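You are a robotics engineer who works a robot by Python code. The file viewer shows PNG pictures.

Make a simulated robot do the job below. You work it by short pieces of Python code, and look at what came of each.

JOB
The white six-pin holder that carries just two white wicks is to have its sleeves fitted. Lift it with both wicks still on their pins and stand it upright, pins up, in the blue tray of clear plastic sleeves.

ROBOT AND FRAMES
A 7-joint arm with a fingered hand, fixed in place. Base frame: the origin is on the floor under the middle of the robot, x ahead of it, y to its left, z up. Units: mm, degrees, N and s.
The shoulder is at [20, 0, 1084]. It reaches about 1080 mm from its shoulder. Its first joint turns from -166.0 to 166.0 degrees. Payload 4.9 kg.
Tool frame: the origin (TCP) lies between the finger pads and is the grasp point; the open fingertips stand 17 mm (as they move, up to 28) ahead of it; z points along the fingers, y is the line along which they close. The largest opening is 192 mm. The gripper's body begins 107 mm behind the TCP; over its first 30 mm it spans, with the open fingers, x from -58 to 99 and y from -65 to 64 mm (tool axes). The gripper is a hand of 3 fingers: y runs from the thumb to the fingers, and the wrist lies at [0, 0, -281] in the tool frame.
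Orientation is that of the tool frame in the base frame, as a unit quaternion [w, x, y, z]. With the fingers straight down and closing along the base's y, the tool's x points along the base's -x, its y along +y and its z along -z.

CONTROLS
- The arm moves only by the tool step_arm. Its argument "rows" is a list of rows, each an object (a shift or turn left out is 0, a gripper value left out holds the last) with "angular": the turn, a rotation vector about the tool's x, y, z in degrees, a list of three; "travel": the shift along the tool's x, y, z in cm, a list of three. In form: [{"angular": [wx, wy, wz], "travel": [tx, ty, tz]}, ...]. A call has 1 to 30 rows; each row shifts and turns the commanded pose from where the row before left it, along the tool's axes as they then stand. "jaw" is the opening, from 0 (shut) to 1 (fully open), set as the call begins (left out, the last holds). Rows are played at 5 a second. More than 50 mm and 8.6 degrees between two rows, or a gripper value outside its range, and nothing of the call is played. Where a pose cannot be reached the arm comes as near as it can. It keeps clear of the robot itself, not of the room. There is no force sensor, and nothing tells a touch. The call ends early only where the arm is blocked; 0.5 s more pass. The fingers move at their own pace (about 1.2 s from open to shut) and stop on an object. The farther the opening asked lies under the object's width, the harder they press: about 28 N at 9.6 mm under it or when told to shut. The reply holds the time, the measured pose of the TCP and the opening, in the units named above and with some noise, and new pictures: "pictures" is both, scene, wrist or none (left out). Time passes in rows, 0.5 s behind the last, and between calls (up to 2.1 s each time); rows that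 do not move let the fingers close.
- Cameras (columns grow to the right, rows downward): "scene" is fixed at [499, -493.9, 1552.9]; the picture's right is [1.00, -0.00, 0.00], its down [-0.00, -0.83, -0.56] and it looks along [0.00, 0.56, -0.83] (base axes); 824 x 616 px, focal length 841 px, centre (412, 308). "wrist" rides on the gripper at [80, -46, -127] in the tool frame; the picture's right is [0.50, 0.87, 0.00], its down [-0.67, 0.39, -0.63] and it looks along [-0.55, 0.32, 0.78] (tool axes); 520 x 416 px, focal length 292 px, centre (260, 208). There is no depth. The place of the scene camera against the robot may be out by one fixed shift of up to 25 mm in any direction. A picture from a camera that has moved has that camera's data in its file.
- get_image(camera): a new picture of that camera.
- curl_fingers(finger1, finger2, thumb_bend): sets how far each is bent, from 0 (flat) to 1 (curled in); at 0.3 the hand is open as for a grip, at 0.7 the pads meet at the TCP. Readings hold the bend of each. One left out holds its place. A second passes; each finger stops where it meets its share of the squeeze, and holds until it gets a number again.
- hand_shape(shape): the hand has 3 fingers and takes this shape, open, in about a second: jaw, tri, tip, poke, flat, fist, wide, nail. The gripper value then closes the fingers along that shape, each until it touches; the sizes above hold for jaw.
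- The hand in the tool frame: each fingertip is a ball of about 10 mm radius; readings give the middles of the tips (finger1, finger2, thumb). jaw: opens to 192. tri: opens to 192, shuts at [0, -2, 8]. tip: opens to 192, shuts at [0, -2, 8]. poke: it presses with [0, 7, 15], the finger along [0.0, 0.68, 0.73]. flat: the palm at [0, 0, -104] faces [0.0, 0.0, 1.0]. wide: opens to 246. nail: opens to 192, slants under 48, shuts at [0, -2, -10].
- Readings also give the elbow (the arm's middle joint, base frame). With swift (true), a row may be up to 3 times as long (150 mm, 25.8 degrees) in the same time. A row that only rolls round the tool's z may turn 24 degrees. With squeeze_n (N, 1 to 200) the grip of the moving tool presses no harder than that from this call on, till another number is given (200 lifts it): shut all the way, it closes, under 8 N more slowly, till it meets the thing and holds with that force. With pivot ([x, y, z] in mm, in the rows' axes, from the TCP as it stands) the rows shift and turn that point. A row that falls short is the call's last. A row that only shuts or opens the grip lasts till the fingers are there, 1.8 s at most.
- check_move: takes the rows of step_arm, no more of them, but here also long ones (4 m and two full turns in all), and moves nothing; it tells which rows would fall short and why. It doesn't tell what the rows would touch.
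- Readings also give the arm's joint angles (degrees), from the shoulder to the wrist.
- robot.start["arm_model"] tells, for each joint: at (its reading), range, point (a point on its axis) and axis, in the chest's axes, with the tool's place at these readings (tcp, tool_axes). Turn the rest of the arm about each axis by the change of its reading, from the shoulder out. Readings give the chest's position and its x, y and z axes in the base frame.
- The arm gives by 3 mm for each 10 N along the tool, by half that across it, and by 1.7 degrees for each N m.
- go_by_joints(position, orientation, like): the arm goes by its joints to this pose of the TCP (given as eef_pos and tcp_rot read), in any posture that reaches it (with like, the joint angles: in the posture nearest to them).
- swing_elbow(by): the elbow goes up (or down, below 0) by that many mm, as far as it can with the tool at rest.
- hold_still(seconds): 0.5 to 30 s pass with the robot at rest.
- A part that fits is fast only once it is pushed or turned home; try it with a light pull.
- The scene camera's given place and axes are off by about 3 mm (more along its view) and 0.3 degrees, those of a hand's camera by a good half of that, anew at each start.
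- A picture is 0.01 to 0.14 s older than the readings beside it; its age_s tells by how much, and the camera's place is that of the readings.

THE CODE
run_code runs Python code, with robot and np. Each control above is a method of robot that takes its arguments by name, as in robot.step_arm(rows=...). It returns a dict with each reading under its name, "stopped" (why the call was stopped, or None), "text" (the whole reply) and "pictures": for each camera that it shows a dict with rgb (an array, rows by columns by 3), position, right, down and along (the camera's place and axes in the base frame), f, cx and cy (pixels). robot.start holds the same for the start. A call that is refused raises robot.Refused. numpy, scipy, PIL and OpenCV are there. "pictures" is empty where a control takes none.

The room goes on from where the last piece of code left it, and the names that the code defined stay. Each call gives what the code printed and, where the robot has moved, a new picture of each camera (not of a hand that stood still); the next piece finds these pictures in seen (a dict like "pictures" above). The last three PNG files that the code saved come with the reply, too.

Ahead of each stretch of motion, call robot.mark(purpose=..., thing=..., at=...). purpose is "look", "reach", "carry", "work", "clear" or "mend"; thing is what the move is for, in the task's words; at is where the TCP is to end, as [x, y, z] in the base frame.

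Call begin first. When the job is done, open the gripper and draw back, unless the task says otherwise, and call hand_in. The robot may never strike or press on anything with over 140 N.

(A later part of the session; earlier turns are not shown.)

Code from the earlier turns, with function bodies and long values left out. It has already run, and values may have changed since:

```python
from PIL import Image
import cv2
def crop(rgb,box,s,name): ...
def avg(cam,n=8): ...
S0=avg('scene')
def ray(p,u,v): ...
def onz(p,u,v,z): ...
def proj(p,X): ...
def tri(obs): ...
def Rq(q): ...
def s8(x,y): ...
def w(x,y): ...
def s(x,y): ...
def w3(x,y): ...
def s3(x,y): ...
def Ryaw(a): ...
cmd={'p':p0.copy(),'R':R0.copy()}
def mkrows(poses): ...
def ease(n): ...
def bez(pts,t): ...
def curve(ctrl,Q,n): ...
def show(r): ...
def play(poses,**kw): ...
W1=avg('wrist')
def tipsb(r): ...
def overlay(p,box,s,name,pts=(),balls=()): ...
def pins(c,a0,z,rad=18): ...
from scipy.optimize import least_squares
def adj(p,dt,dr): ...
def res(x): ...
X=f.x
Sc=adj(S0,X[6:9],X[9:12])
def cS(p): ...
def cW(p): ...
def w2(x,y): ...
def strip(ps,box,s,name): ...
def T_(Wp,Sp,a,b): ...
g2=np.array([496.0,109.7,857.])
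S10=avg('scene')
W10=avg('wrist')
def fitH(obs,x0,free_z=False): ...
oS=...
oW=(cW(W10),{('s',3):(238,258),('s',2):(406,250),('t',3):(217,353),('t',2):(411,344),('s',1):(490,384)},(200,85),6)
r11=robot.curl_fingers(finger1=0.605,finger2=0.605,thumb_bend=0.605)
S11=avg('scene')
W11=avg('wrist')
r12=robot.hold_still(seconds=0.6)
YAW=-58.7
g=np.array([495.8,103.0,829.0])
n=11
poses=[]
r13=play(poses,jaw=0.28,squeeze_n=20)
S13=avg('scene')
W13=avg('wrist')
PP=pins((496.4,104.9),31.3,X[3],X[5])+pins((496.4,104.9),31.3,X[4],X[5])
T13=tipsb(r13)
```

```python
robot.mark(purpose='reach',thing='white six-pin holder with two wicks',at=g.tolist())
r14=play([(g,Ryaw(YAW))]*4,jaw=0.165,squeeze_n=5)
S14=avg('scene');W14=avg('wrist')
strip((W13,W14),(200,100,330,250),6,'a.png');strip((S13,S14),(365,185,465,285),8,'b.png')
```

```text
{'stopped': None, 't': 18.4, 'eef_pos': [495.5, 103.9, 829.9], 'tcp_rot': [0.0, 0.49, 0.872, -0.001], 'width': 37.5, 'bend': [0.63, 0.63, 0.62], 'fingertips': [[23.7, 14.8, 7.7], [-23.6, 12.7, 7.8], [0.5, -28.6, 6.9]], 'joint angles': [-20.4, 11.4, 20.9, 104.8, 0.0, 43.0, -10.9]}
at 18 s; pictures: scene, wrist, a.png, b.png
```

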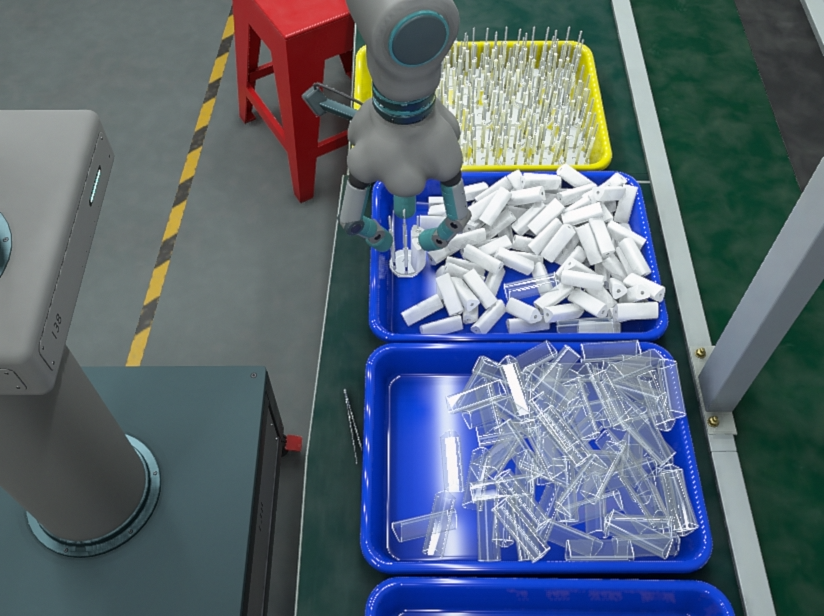

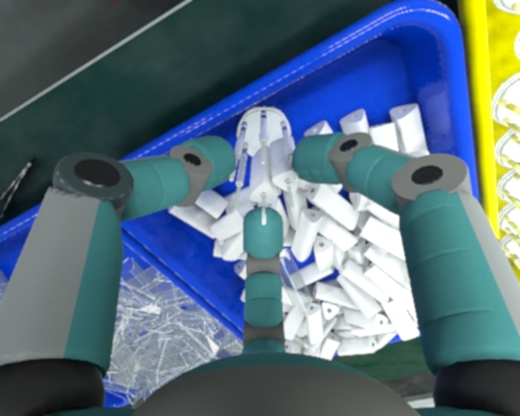

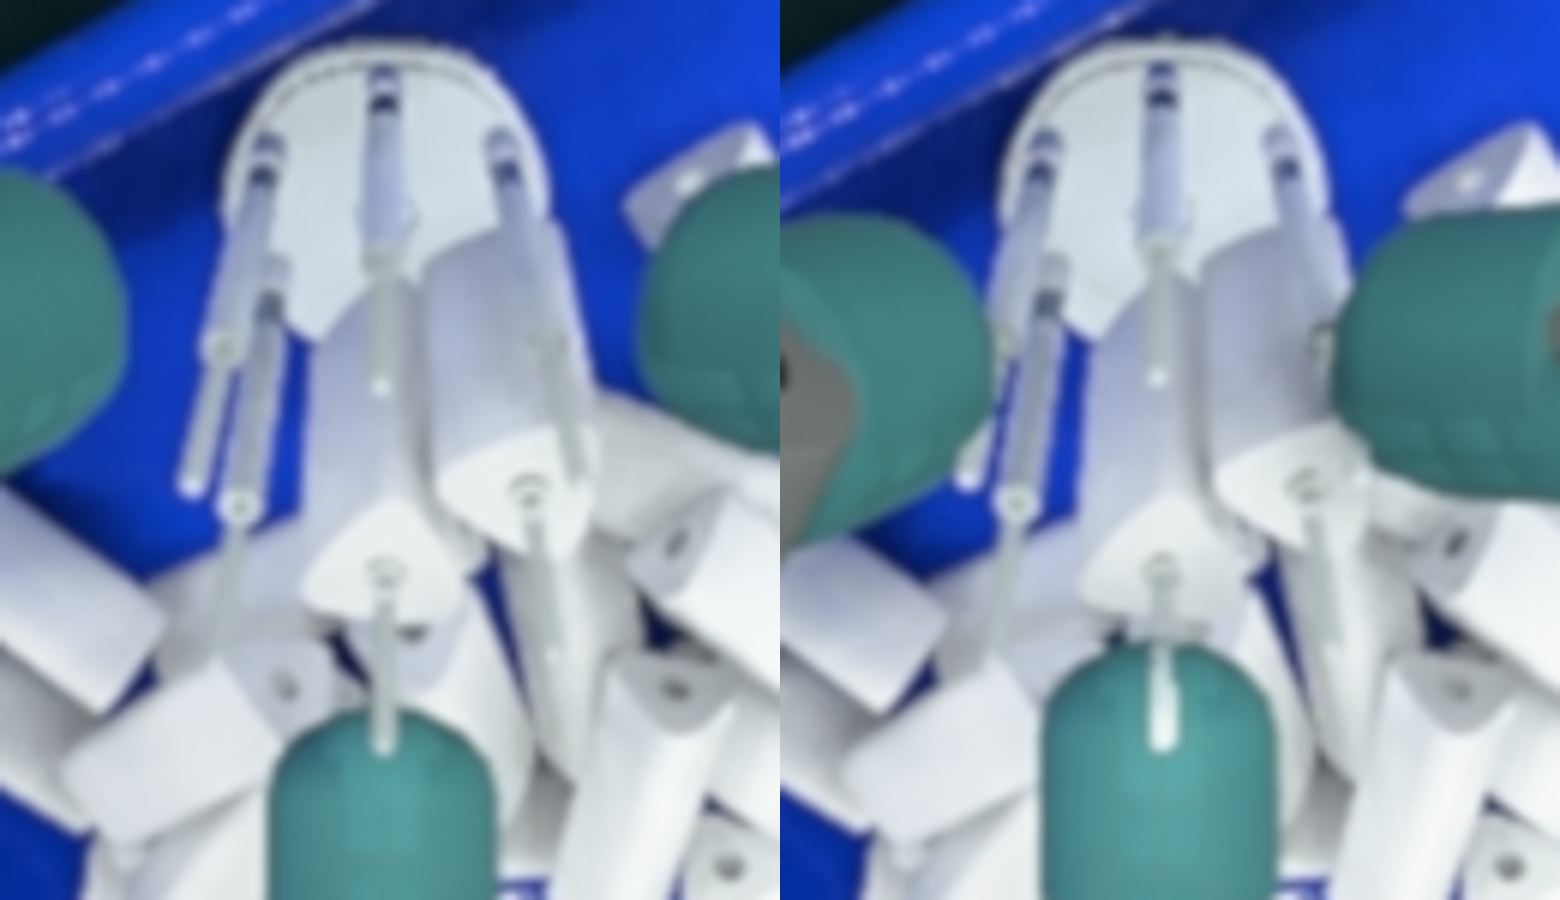

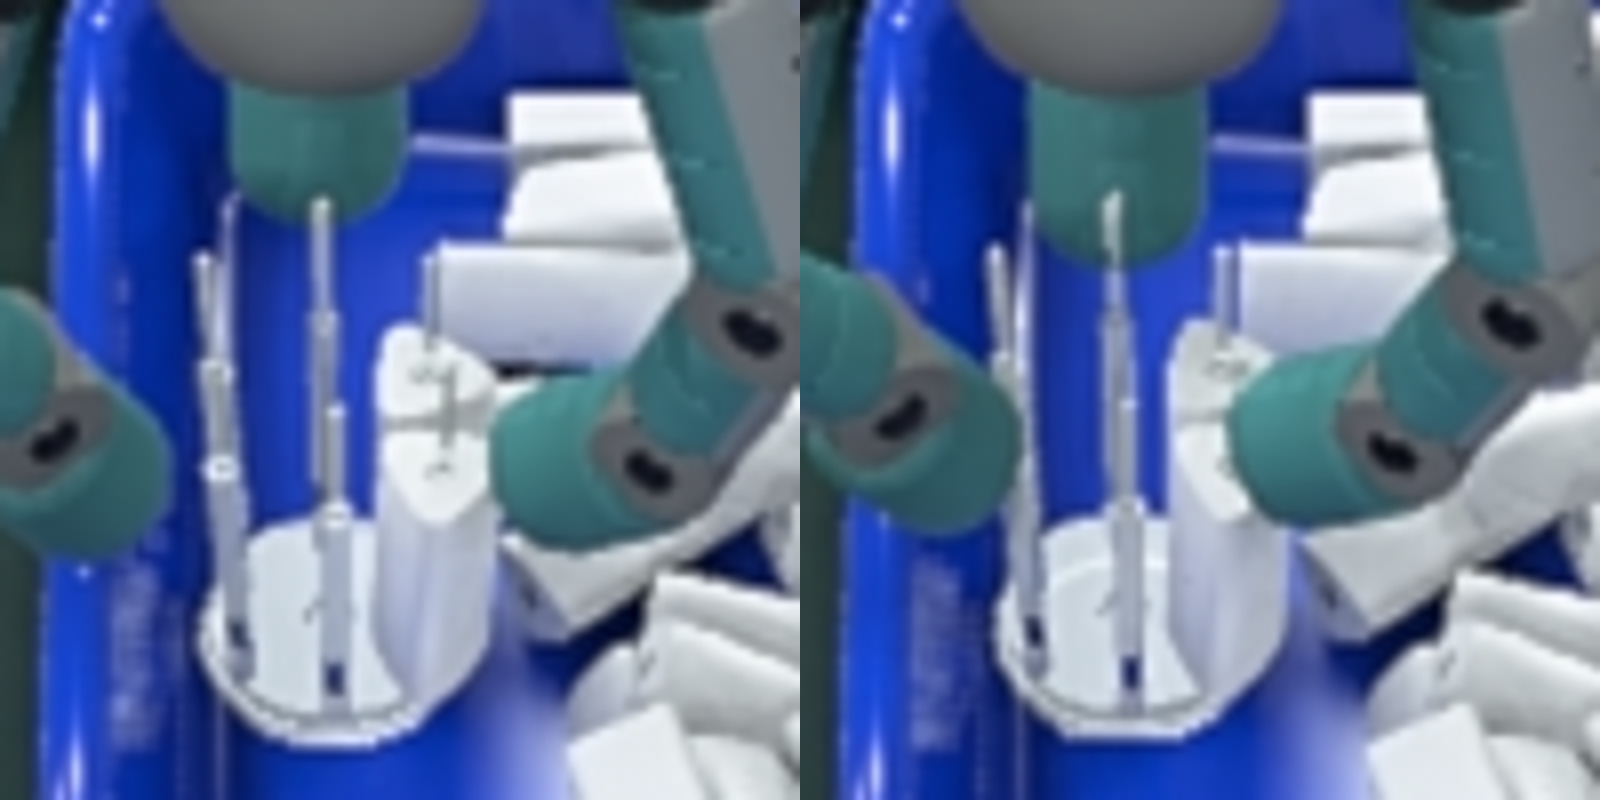

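```python
r15=robot.hold_still(seconds=1.5);show(r15)
S15=avg('scene');W15=avg('wrist')
strip((W14,W15),(200,100,330,250),6,'a.png')
def shift(a,b,box):
    A=cv2.cvtColor(a['rgb'],cv2.COLOR_RGB2GRAY).astype(np.float32);B=cv2.cvtColor(b['rgb'],cv2.COLOR_RGB2GRAY).astype(np.float32)
    k=8;x0,y0,x1,y1=box;m=4
    t=cv2.resize(A[y0:y1,x0:x1],None,fx=k,fy=k,interpolation=cv2.INTER_CUBIC);I=cv2.resize(B[y0-m:y1+m,x0-m:x1+m],None,fx=k,fy=k,interpolation=cv2.INTER_CUBIC)
    R=cv2.matchTemplate(I,t,cv2.TM_CCOEFF_NORMED);_,v,_,l=cv2.minMaxLoc(R);return (l[0]/k-m,l[1]/k-m,round(v,2))
BOX={'pin on f2':(258,212,270,228),'base pin':(257,108,271,121),'base left':(238,118,250,133),'shoulder':(234,178,246,190),'free tip':(258,156,268,168)}
for k,b in BOX.items(): print(k,shift(W14,W15,b))
```

```text
{'stopped': None, 't': 19.9, 'eef_pos': [495.5, 103.9, 829.9], 'tcp_rot': [0.0, 0.49, 0.872, -0.001], 'width': 37.5, 'bend': [0.63, 0.63, 0.62], 'fingertips': [[23.7, 12.9, 8.8], [-23.6, 12.7, 7.8], [0.5, -28.6, 6.9]], 'joint angles': [-20.4, 11.4, 20.9, 104.8, 0.0, 43.0, -11.0]}
pin on f2 (0.0, -0.125, 0.99)
base pin (-0.5, 0.25, 0.99)
base left (-0.25, 0.125, 0.99)
shoulder (0.0, 0.0, 1.0)
free tip (0.0, -0.125, 0.99)
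at 20 s; pictures: scene, wrist, a.png
```

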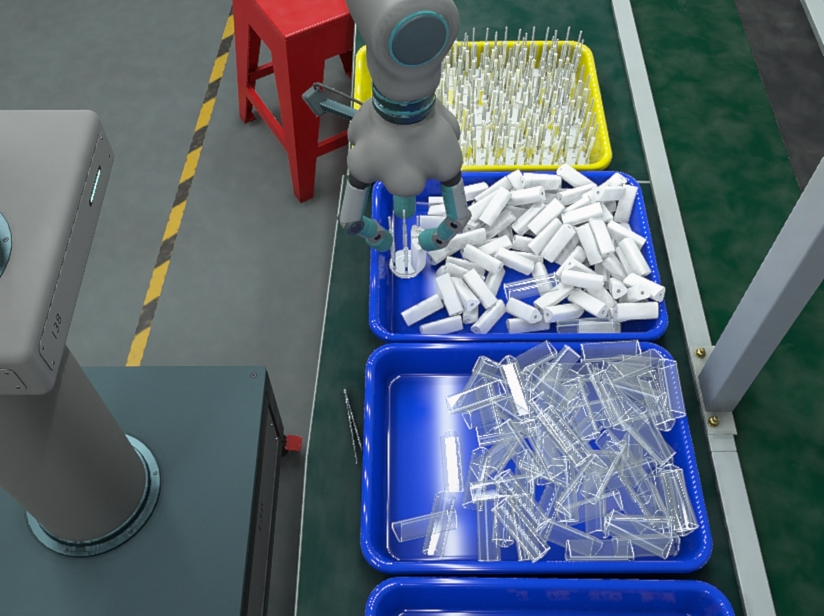

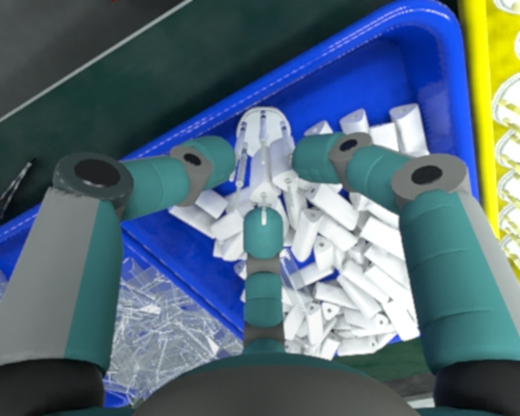

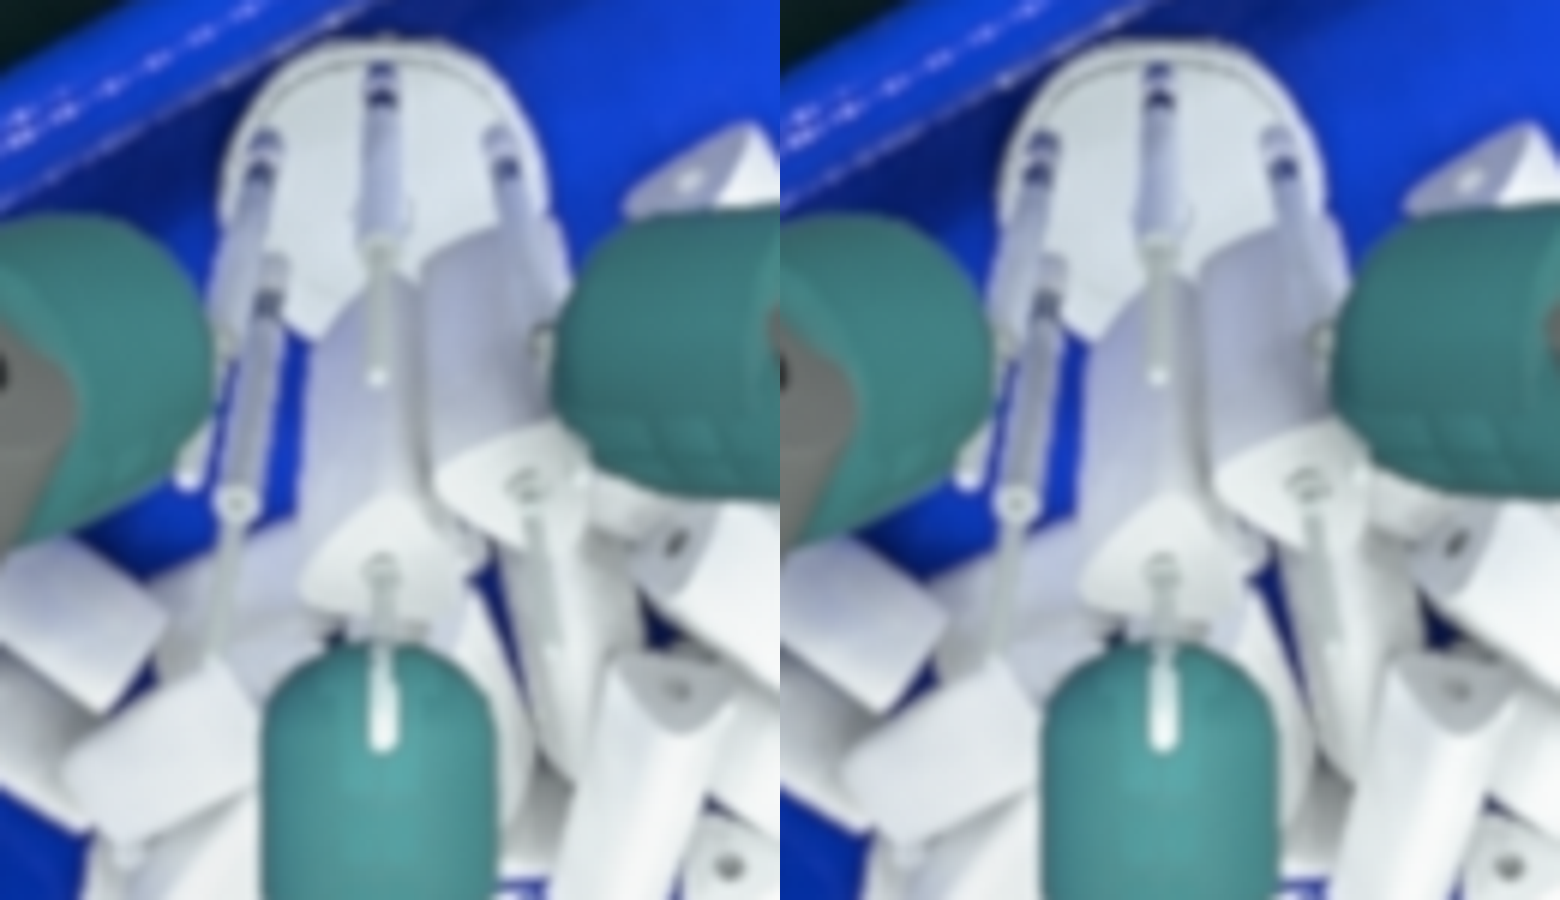

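```python
g1=g+[0,0,12]
robot.mark(purpose='carry',thing='white six-pin holder with two wicks',at=g1.tolist())
r16=play(curve([g1],Ryaw(YAW),4))
S16=avg('scene');W16=avg('wrist')
strip((W15,W16),(200,100,330,250),6,'a.png');strip((S15,S16),(365,185,465,285),8,'b.png')
for k,b in BOX.items(): print(k,shift(W15,W16,b))
```

```text
{'stopped': None, 't': 21.0, 'eef_pos': [494.3, 104.2, 842.9], 'tcp_rot': [0.0, 0.49, 0.872, 0.0], 'width': 37.2, 'bend': [0.63, 0.63, 0.62], 'fingertips': [[23.7, 12.9, 8.8], [-23.6, 12.7, 7.8], [0.5, -28.6, 6.9]], 'joint angles': [-20.4, 10.3, 20.4, 105.1, 0.0, 44.3, -10.9]}
pin on f2 (0.0, -0.125, 1.0)
base pin (-0.625, -0.25, 0.95)
base left (-0.625, -0.25, 0.95)
shoulder (0.125, -4.0, 0.61)
free tip (-0.125, 0.125, 0.99)
at 21 s; pictures: scene, wrist, a.png, b.png
```

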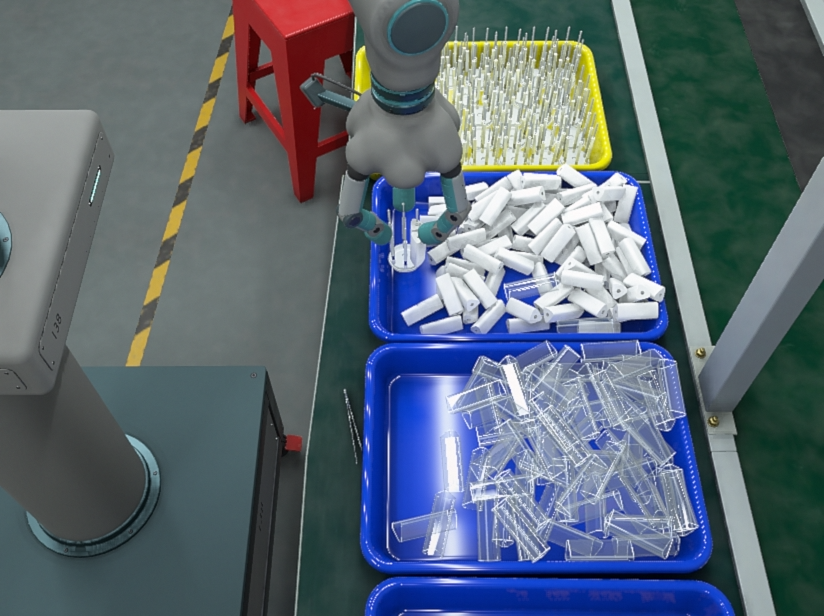

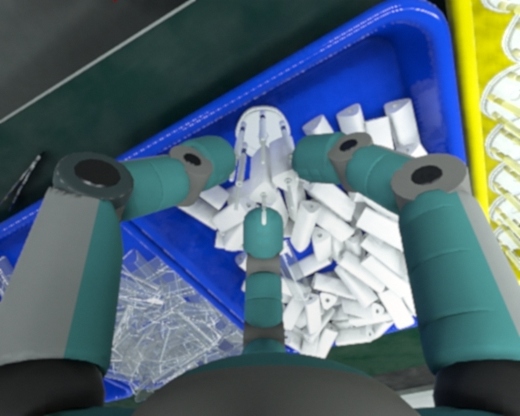

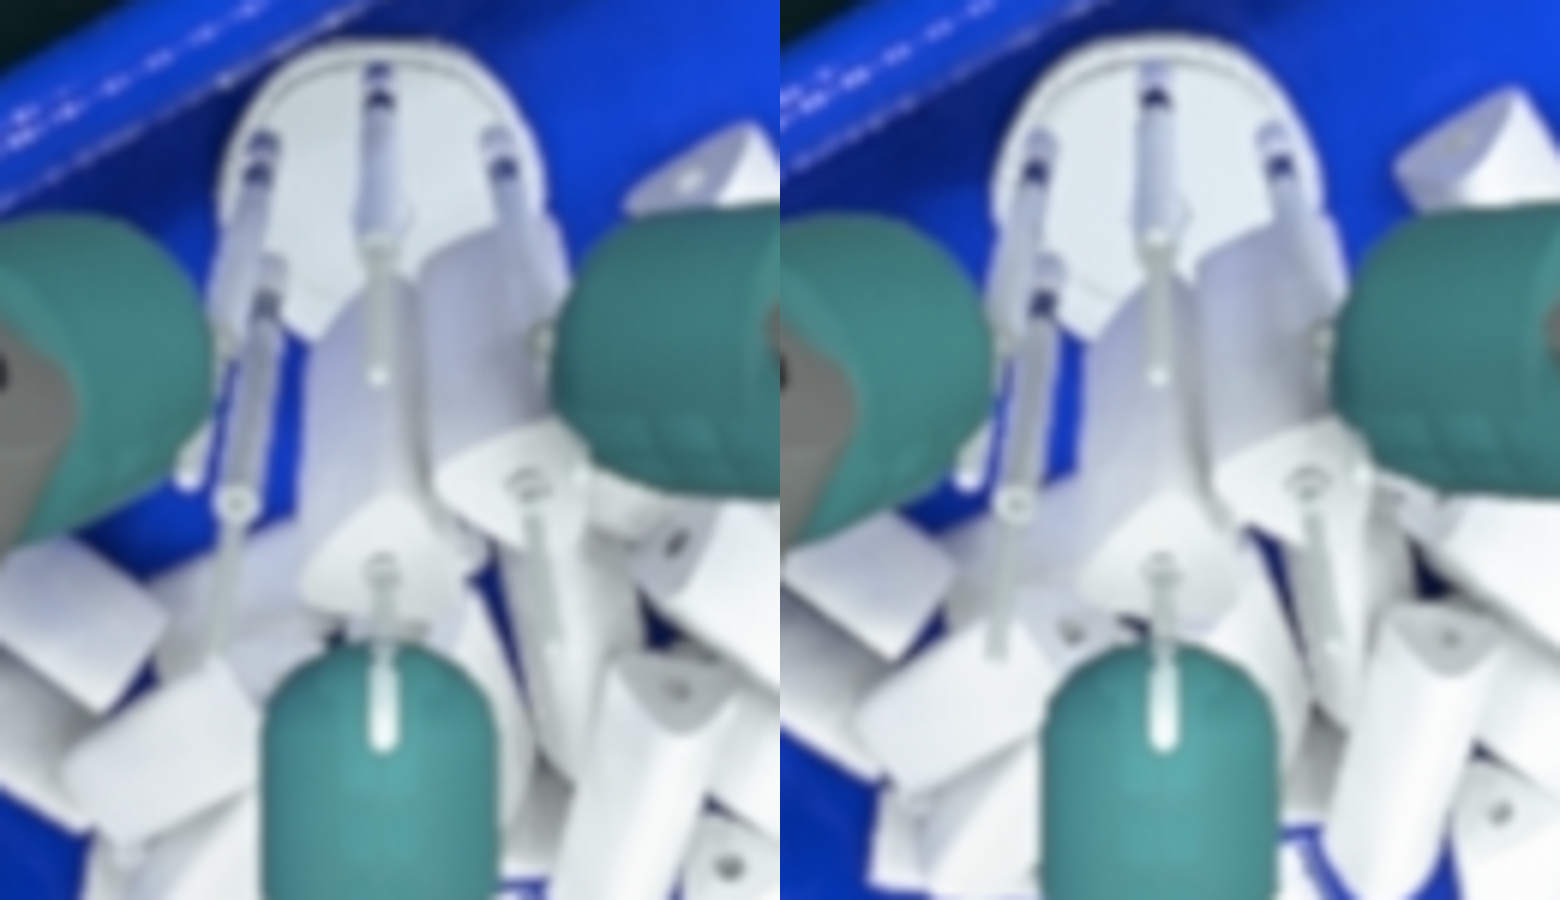

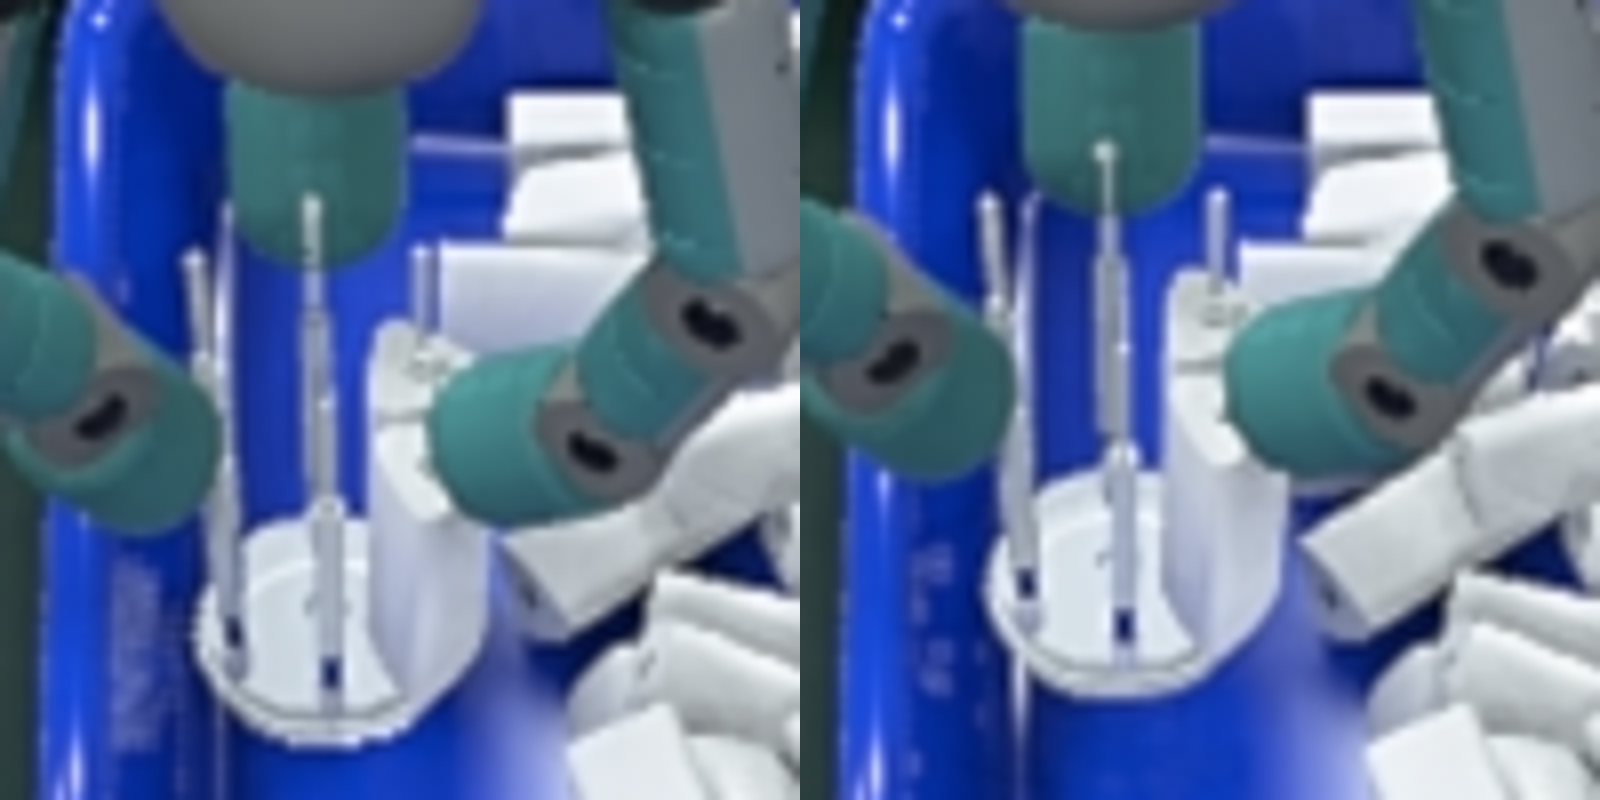

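```python
for z in (750,753,756): print(z,onz(Sc,380+290/11,195+872/11,z).round(1),[onz(Sc,u,v,z).round(0) for u,v in [(389.5,410),(420,376),(446,398),(440,436),(392,255)]])
dest=np.array([501.,-88.,829.])
hov=dest+[0,0,20]
n=18
ctrl=[cmd['p'],[495.8,103,895],[496,103,900],[498,10,895],[501,-88,905],[501,-88,895],hov]
poses=[(bez(ctrl,t),Ryaw(YAW)) for t in ease(n)]
print(np.array([np.r_[p[:2],p[2]-829+752] for p,_ in poses]).round(0).T)
print(robot.check_move(rows=mkrows(poses))['text'])
robot.mark(purpose='carry',thing='white six-pin holder with two wicks',at=hov.tolist())
r17=play(poses)
S17=avg('scene');W17=avg('wrist')
crop(W17['rgb'],(150,40,390,260),5,'a.png');crop(S17['rgb'],(350,320,500,480),7,'b.png')
for k,b in BOX.items(): print(k,shift(W16,W17,b))
```

```text
750 [496.6  96.6 750. ] [array([479., -82., 750.]), array([512., -41., 750.]), array([539., -68., 750.]), array([ 532., -112.,  750.]), array([479., 125., 750.])]
753 [496.6  94.4 753. ] [array([479., -84., 753.]), array([512., -42., 753.]), array([539., -69., 753.]), array([ 532., -114.,  753.]), array([479., 123., 753.])]
756 [496.6  92.2 756. ] [array([479., -85., 756.]), array([512., -44., 756.]), array([539., -71., 756.]), array([ 532., -115.,  756.]), array([479., 121., 756.])]
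[[496. 496. 496. 496. 496. 496. 497. 498. 498. 499. 500. 500. 501. 501.
  501. 501. 501. 501.]
 [103. 103. 102. 101.  95.  84.  65.  39.   8. -22. -49. -68. -80. -85.
  -87. -88. -88. -88.]
 [766. 773. 783. 793. 803. 810. 815. 819. 820. 820. 817. 813. 806. 797.
  788. 780. 774. 772.]]
every row is in reach
fingertips at the last pose, as now bent (base frame): [[499.0, -60.0, 842.0], [523.0, -101.0, 842.0], [476.0, -102.0, 843.0]]
{'stopped': None, 't': 24.9, 'eef_pos': [500.1, -87.5, 850.7], 'tcp_rot': [0.0, 0.49, 0.872, -0.001], 'width': 37.3, 'bend': [0.63, 0.63, 0.62], 'fingertips': [[23.5, 12.9, 7.3], [-23.6, 12.7, 7.8], [0.5, -28.6, 6.9]], 'joint angles': [2.3, 9.6, 20.7, 104.3, -0.1, 45.6, -33.6]}
pin on f2 (0.0, 0.125, 1.0)
base pin (-0.5, 0.125, 0.98)
base left (-0.25, 0.375, 0.99)
shoulder (-0.5, 0.625, 0.62)
free tip (-0.875, -0.25, 0.94)
at 25 s; pictures: scene, wrist, a.png, b.png
```

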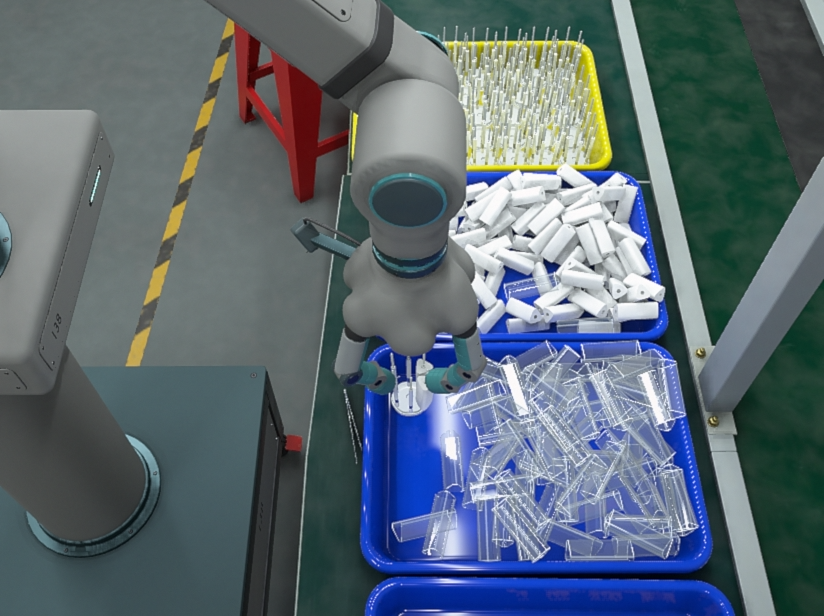

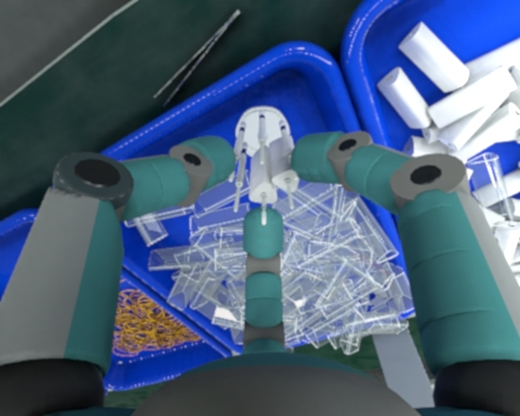

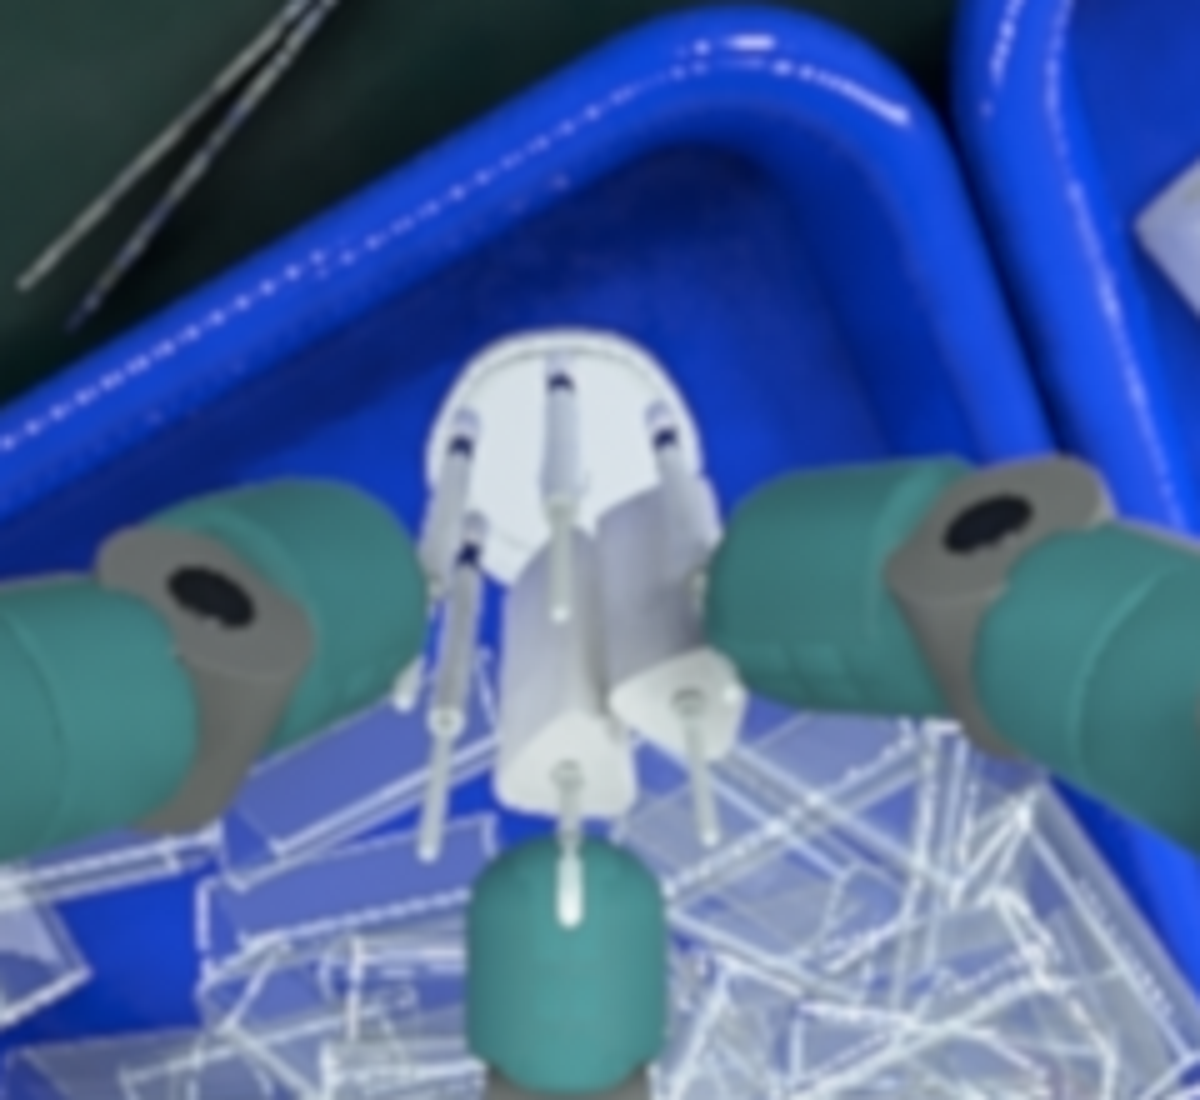

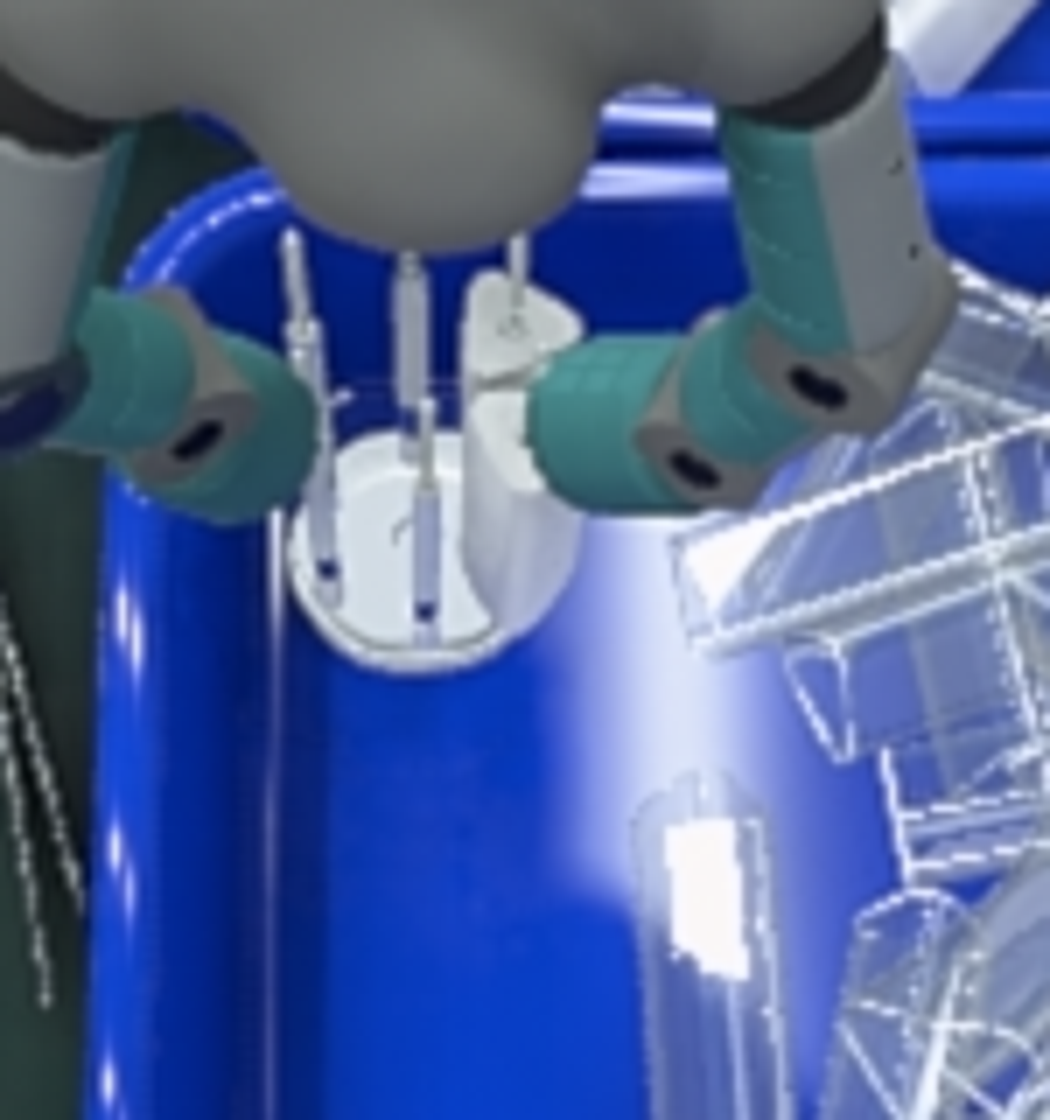

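```python
Wq=cW(W17)
for z in (752,757):
    print(z,[onz(Wq,150+a/5,40+b/5,z).round(1) for a,b in [(100,505),(300,400),(420,335),(560,255),(890,440),(840,330)]])
    print('  first tray',[onz(cW(W1),u,v,z).round(1) for u,v in [(200,100),(320,100)]])
c=[np.array([501+21.5*np.cos(a),-87.5+21.5*np.sin(a),757]) for a in np.linspace(0,2*np.pi,24)]
line=[np.array([479,y,757.]) for y in range(-200,-40,10)]
overlay(Wq,(120,20,380,240),4,'a.png',c+line)
overlay(Sc,(350,330,500,480),6,'b.png',c)
print('tweezer',tri([(Wq,239,11),(cS(S17),345,390)]))
print('rim', tri([(Wq,150+690/5,40+45/5),(cS(S0),330+165/4,330+105/4)]))
```

```text
752 [array([ 479., -164.,  752.]), array([ 480., -124.,  752.]), array([ 480.3, -101.6,  752. ]), array([480.1, -76.8, 752. ]), array([531.4, -43.6, 752. ]), array([510.7, -44.1, 752. ])]
  first tray [array([488.1,  57.8, 752. ]), array([488.1, 160.1, 752. ])]
757 [array([ 477.7, -161.3,  757. ]), array([ 478.6, -122.2,  757. ]), array([ 478.9, -100.3,  757. ]), array([478.7, -76. , 757. ]), array([528.9, -43.6, 757. ]), array([508.7, -44.1, 757. ])]
  first tray [array([486.4,  58.8, 757. ]), array([486.4, 159.1, 757. ])]
tweezer (array([430.1, -64.7, 761.9]), [1.6, 1.6])
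rim (array([457.6, -45.6, 798.1]), [3.2, 3.2])
at 25 s; pictures: a.png, b.png
```

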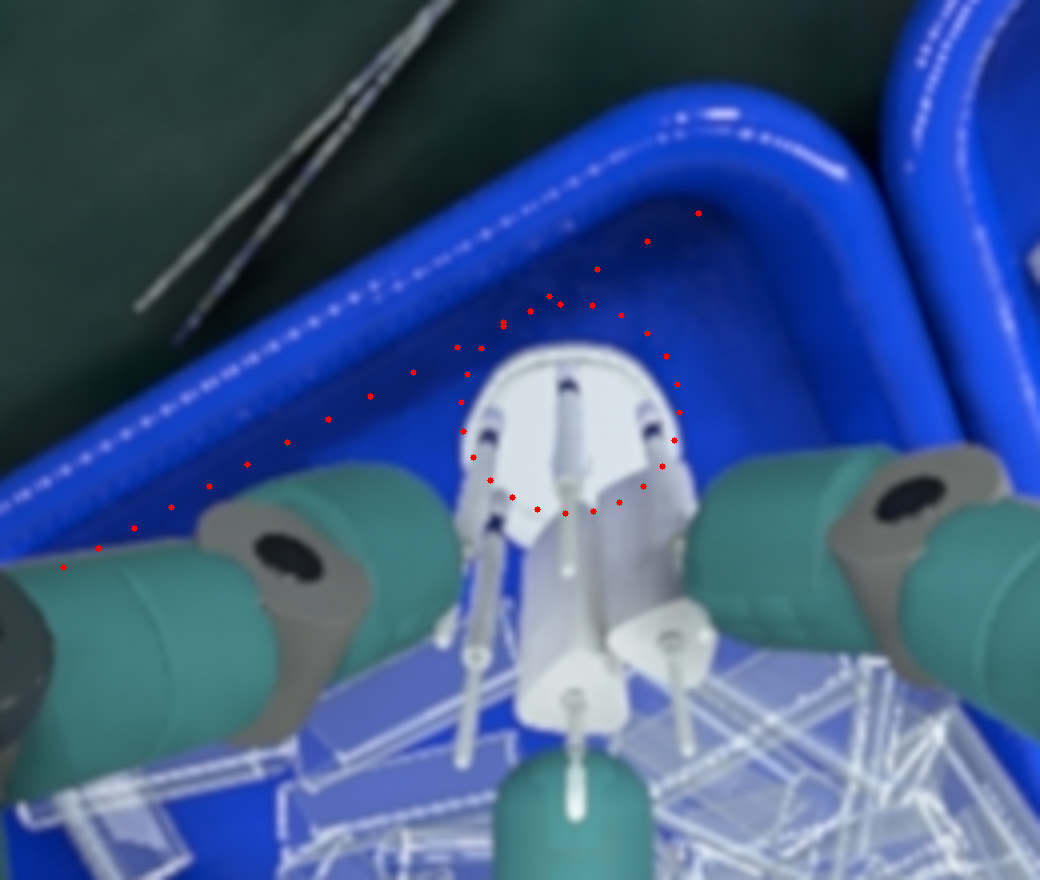

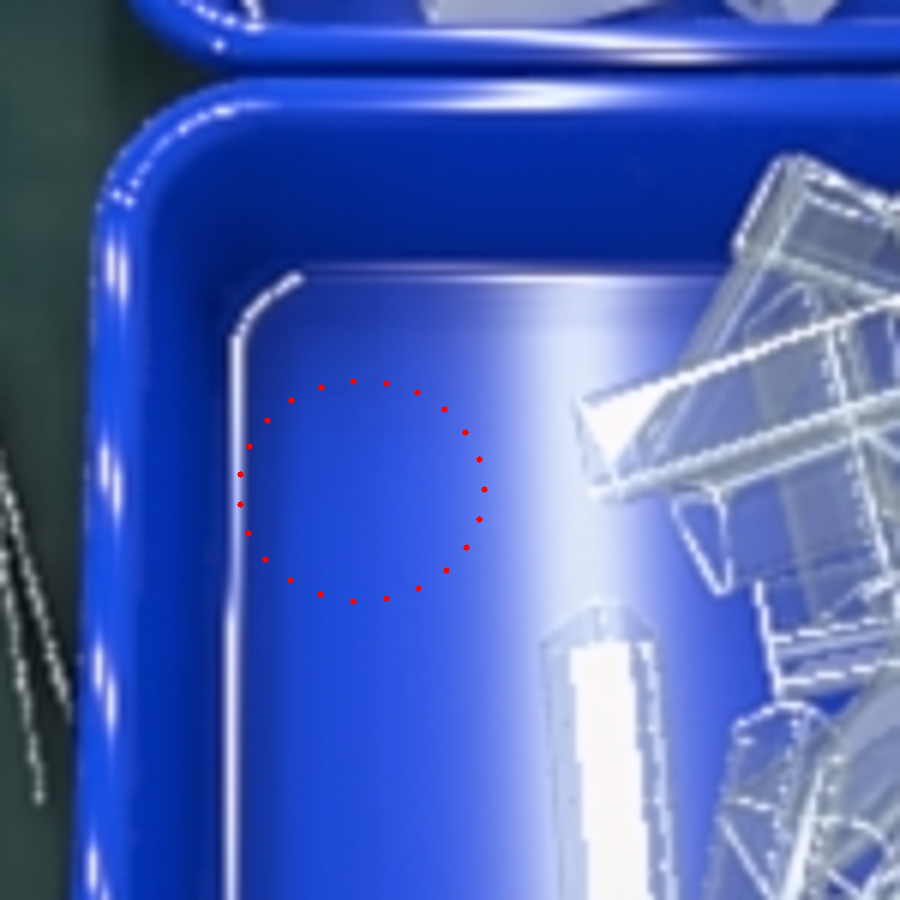

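```python
dest=np.array([505.,-88.,828.3])
robot.mark(purpose='carry',thing='white six-pin holder with two wicks',at=dest.tolist())
r18=play(curve([[505,-88,838],dest],Ryaw(YAW),6))
S18=avg('scene');W18=avg('wrist')
strip((W17,W18),(200,90,330,250),6,'a.png');crop(S18['rgb'],(350,330,500,480),7,'b.png')
for k,b in BOX.items(): print(k,shift(W17,W18,b))
```

```text
{'stopped': None, 't': 26.3, 'eef_pos': [504.5, -87.7, 829.9], 'tcp_rot': [0.0, 0.49, 0.872, -0.001], 'width': 37.9, 'bend': [0.63, 0.63, 0.62], 'fingertips': [[23.7, 12.9, 7.2], [-23.7, 13.2, 6.1], [0.5, -28.6, 6.9]], 'joint angles': [2.3, 11.8, 21.6, 103.2, -0.1, 43.4, -33.6]}
pin on f2 (-1.0, 0.375, 0.99)
base pin (2.0, -0.125, 0.96)
base left (1.5, -0.75, 0.98)
shoulder (-0.25, -0.375, 0.86)
free tip (-0.25, 0.5, 0.98)
at 26 s; pictures: scene, wrist, a.png, b.png
```

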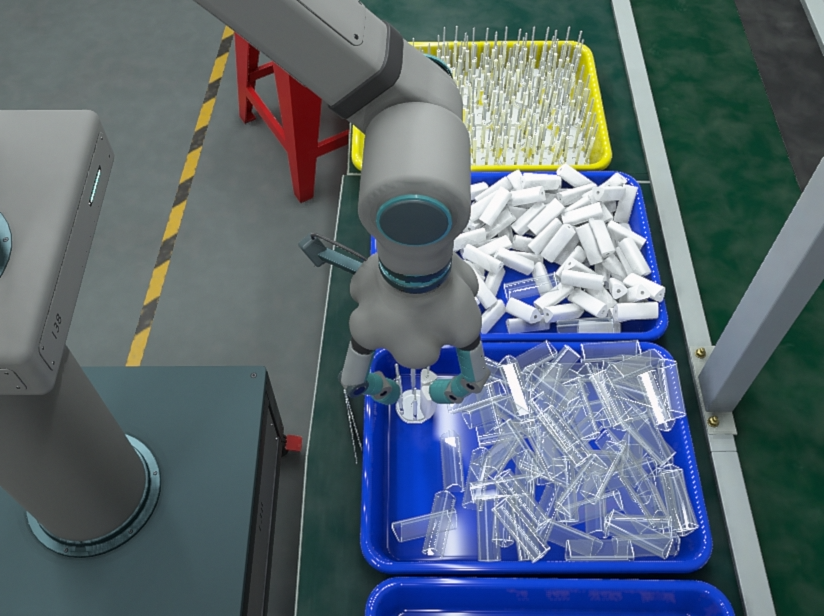

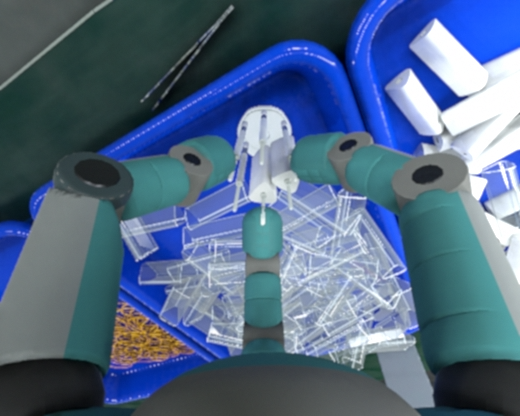

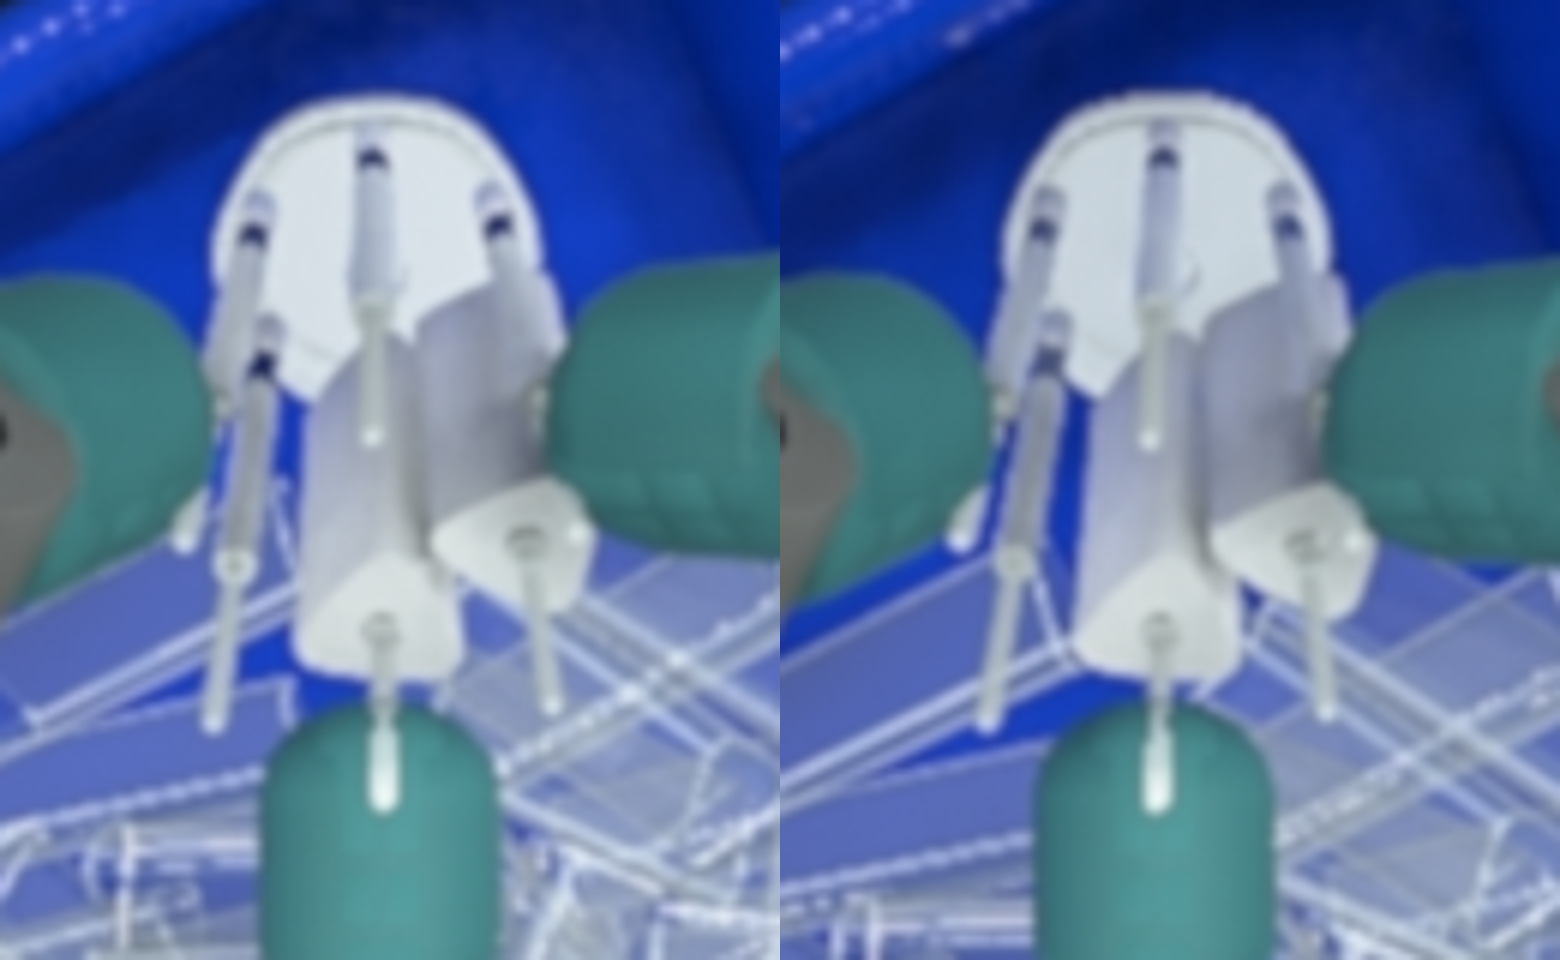

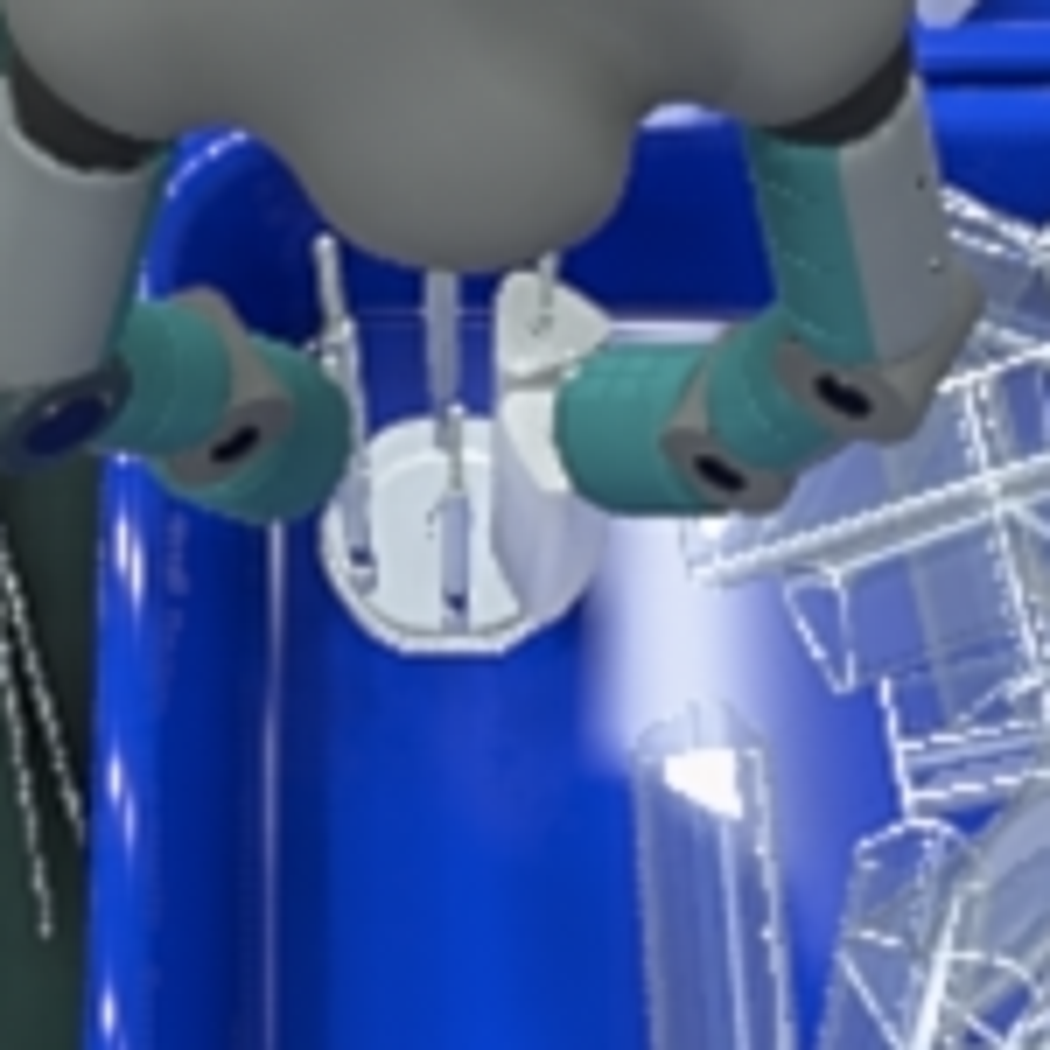

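```python
end=np.array([470.,-60.,950.])
robot.mark(purpose='clear',thing='white six-pin holder with two wicks',at=end.tolist())
poses=[(dest,Ryaw(YAW))]*3+curve([[505,-88,885],[505,-88,925],end],Ryaw(YAW),10)
r19=play(poses,jaw=0.42,squeeze_n=20)
S19=avg('scene');W19=avg('wrist')
crop(W19['rgb'],(190,60,340,210),6,'a.png');crop(S19['rgb'],(360,340,480,460),8,'b.png')
d=np.abs(S19['rgb'].astype(int)-S0['rgb'].astype(int)).max(2)
a=np.hstack([S0['rgb'][160:600,340:730],S19['rgb'][160:600,340:730]]);Image.fromarray(a).resize((1560,880),Image.BICUBIC).save('c.png')
```

```text
{'stopped': None, 't': 30.1, 'eef_pos': [469.1, -59.3, 951.5], 'tcp_rot': [0.001, 0.49, 0.872, 0.0], 'width': 81.1, 'bend': [0.53, 0.53, 0.53], 'fingertips': [[44.1, 25.4, 7.1], [-42.1, 25.7, 7.7], [-0.1, -50.8, 7.8]], 'joint angles': [-1.2, -2.6, 16.5, 109.4, -0.1, 56.7, -30.1]}
at 30 s; pictures: scene, wrist, a.png, b.png, c.png
```

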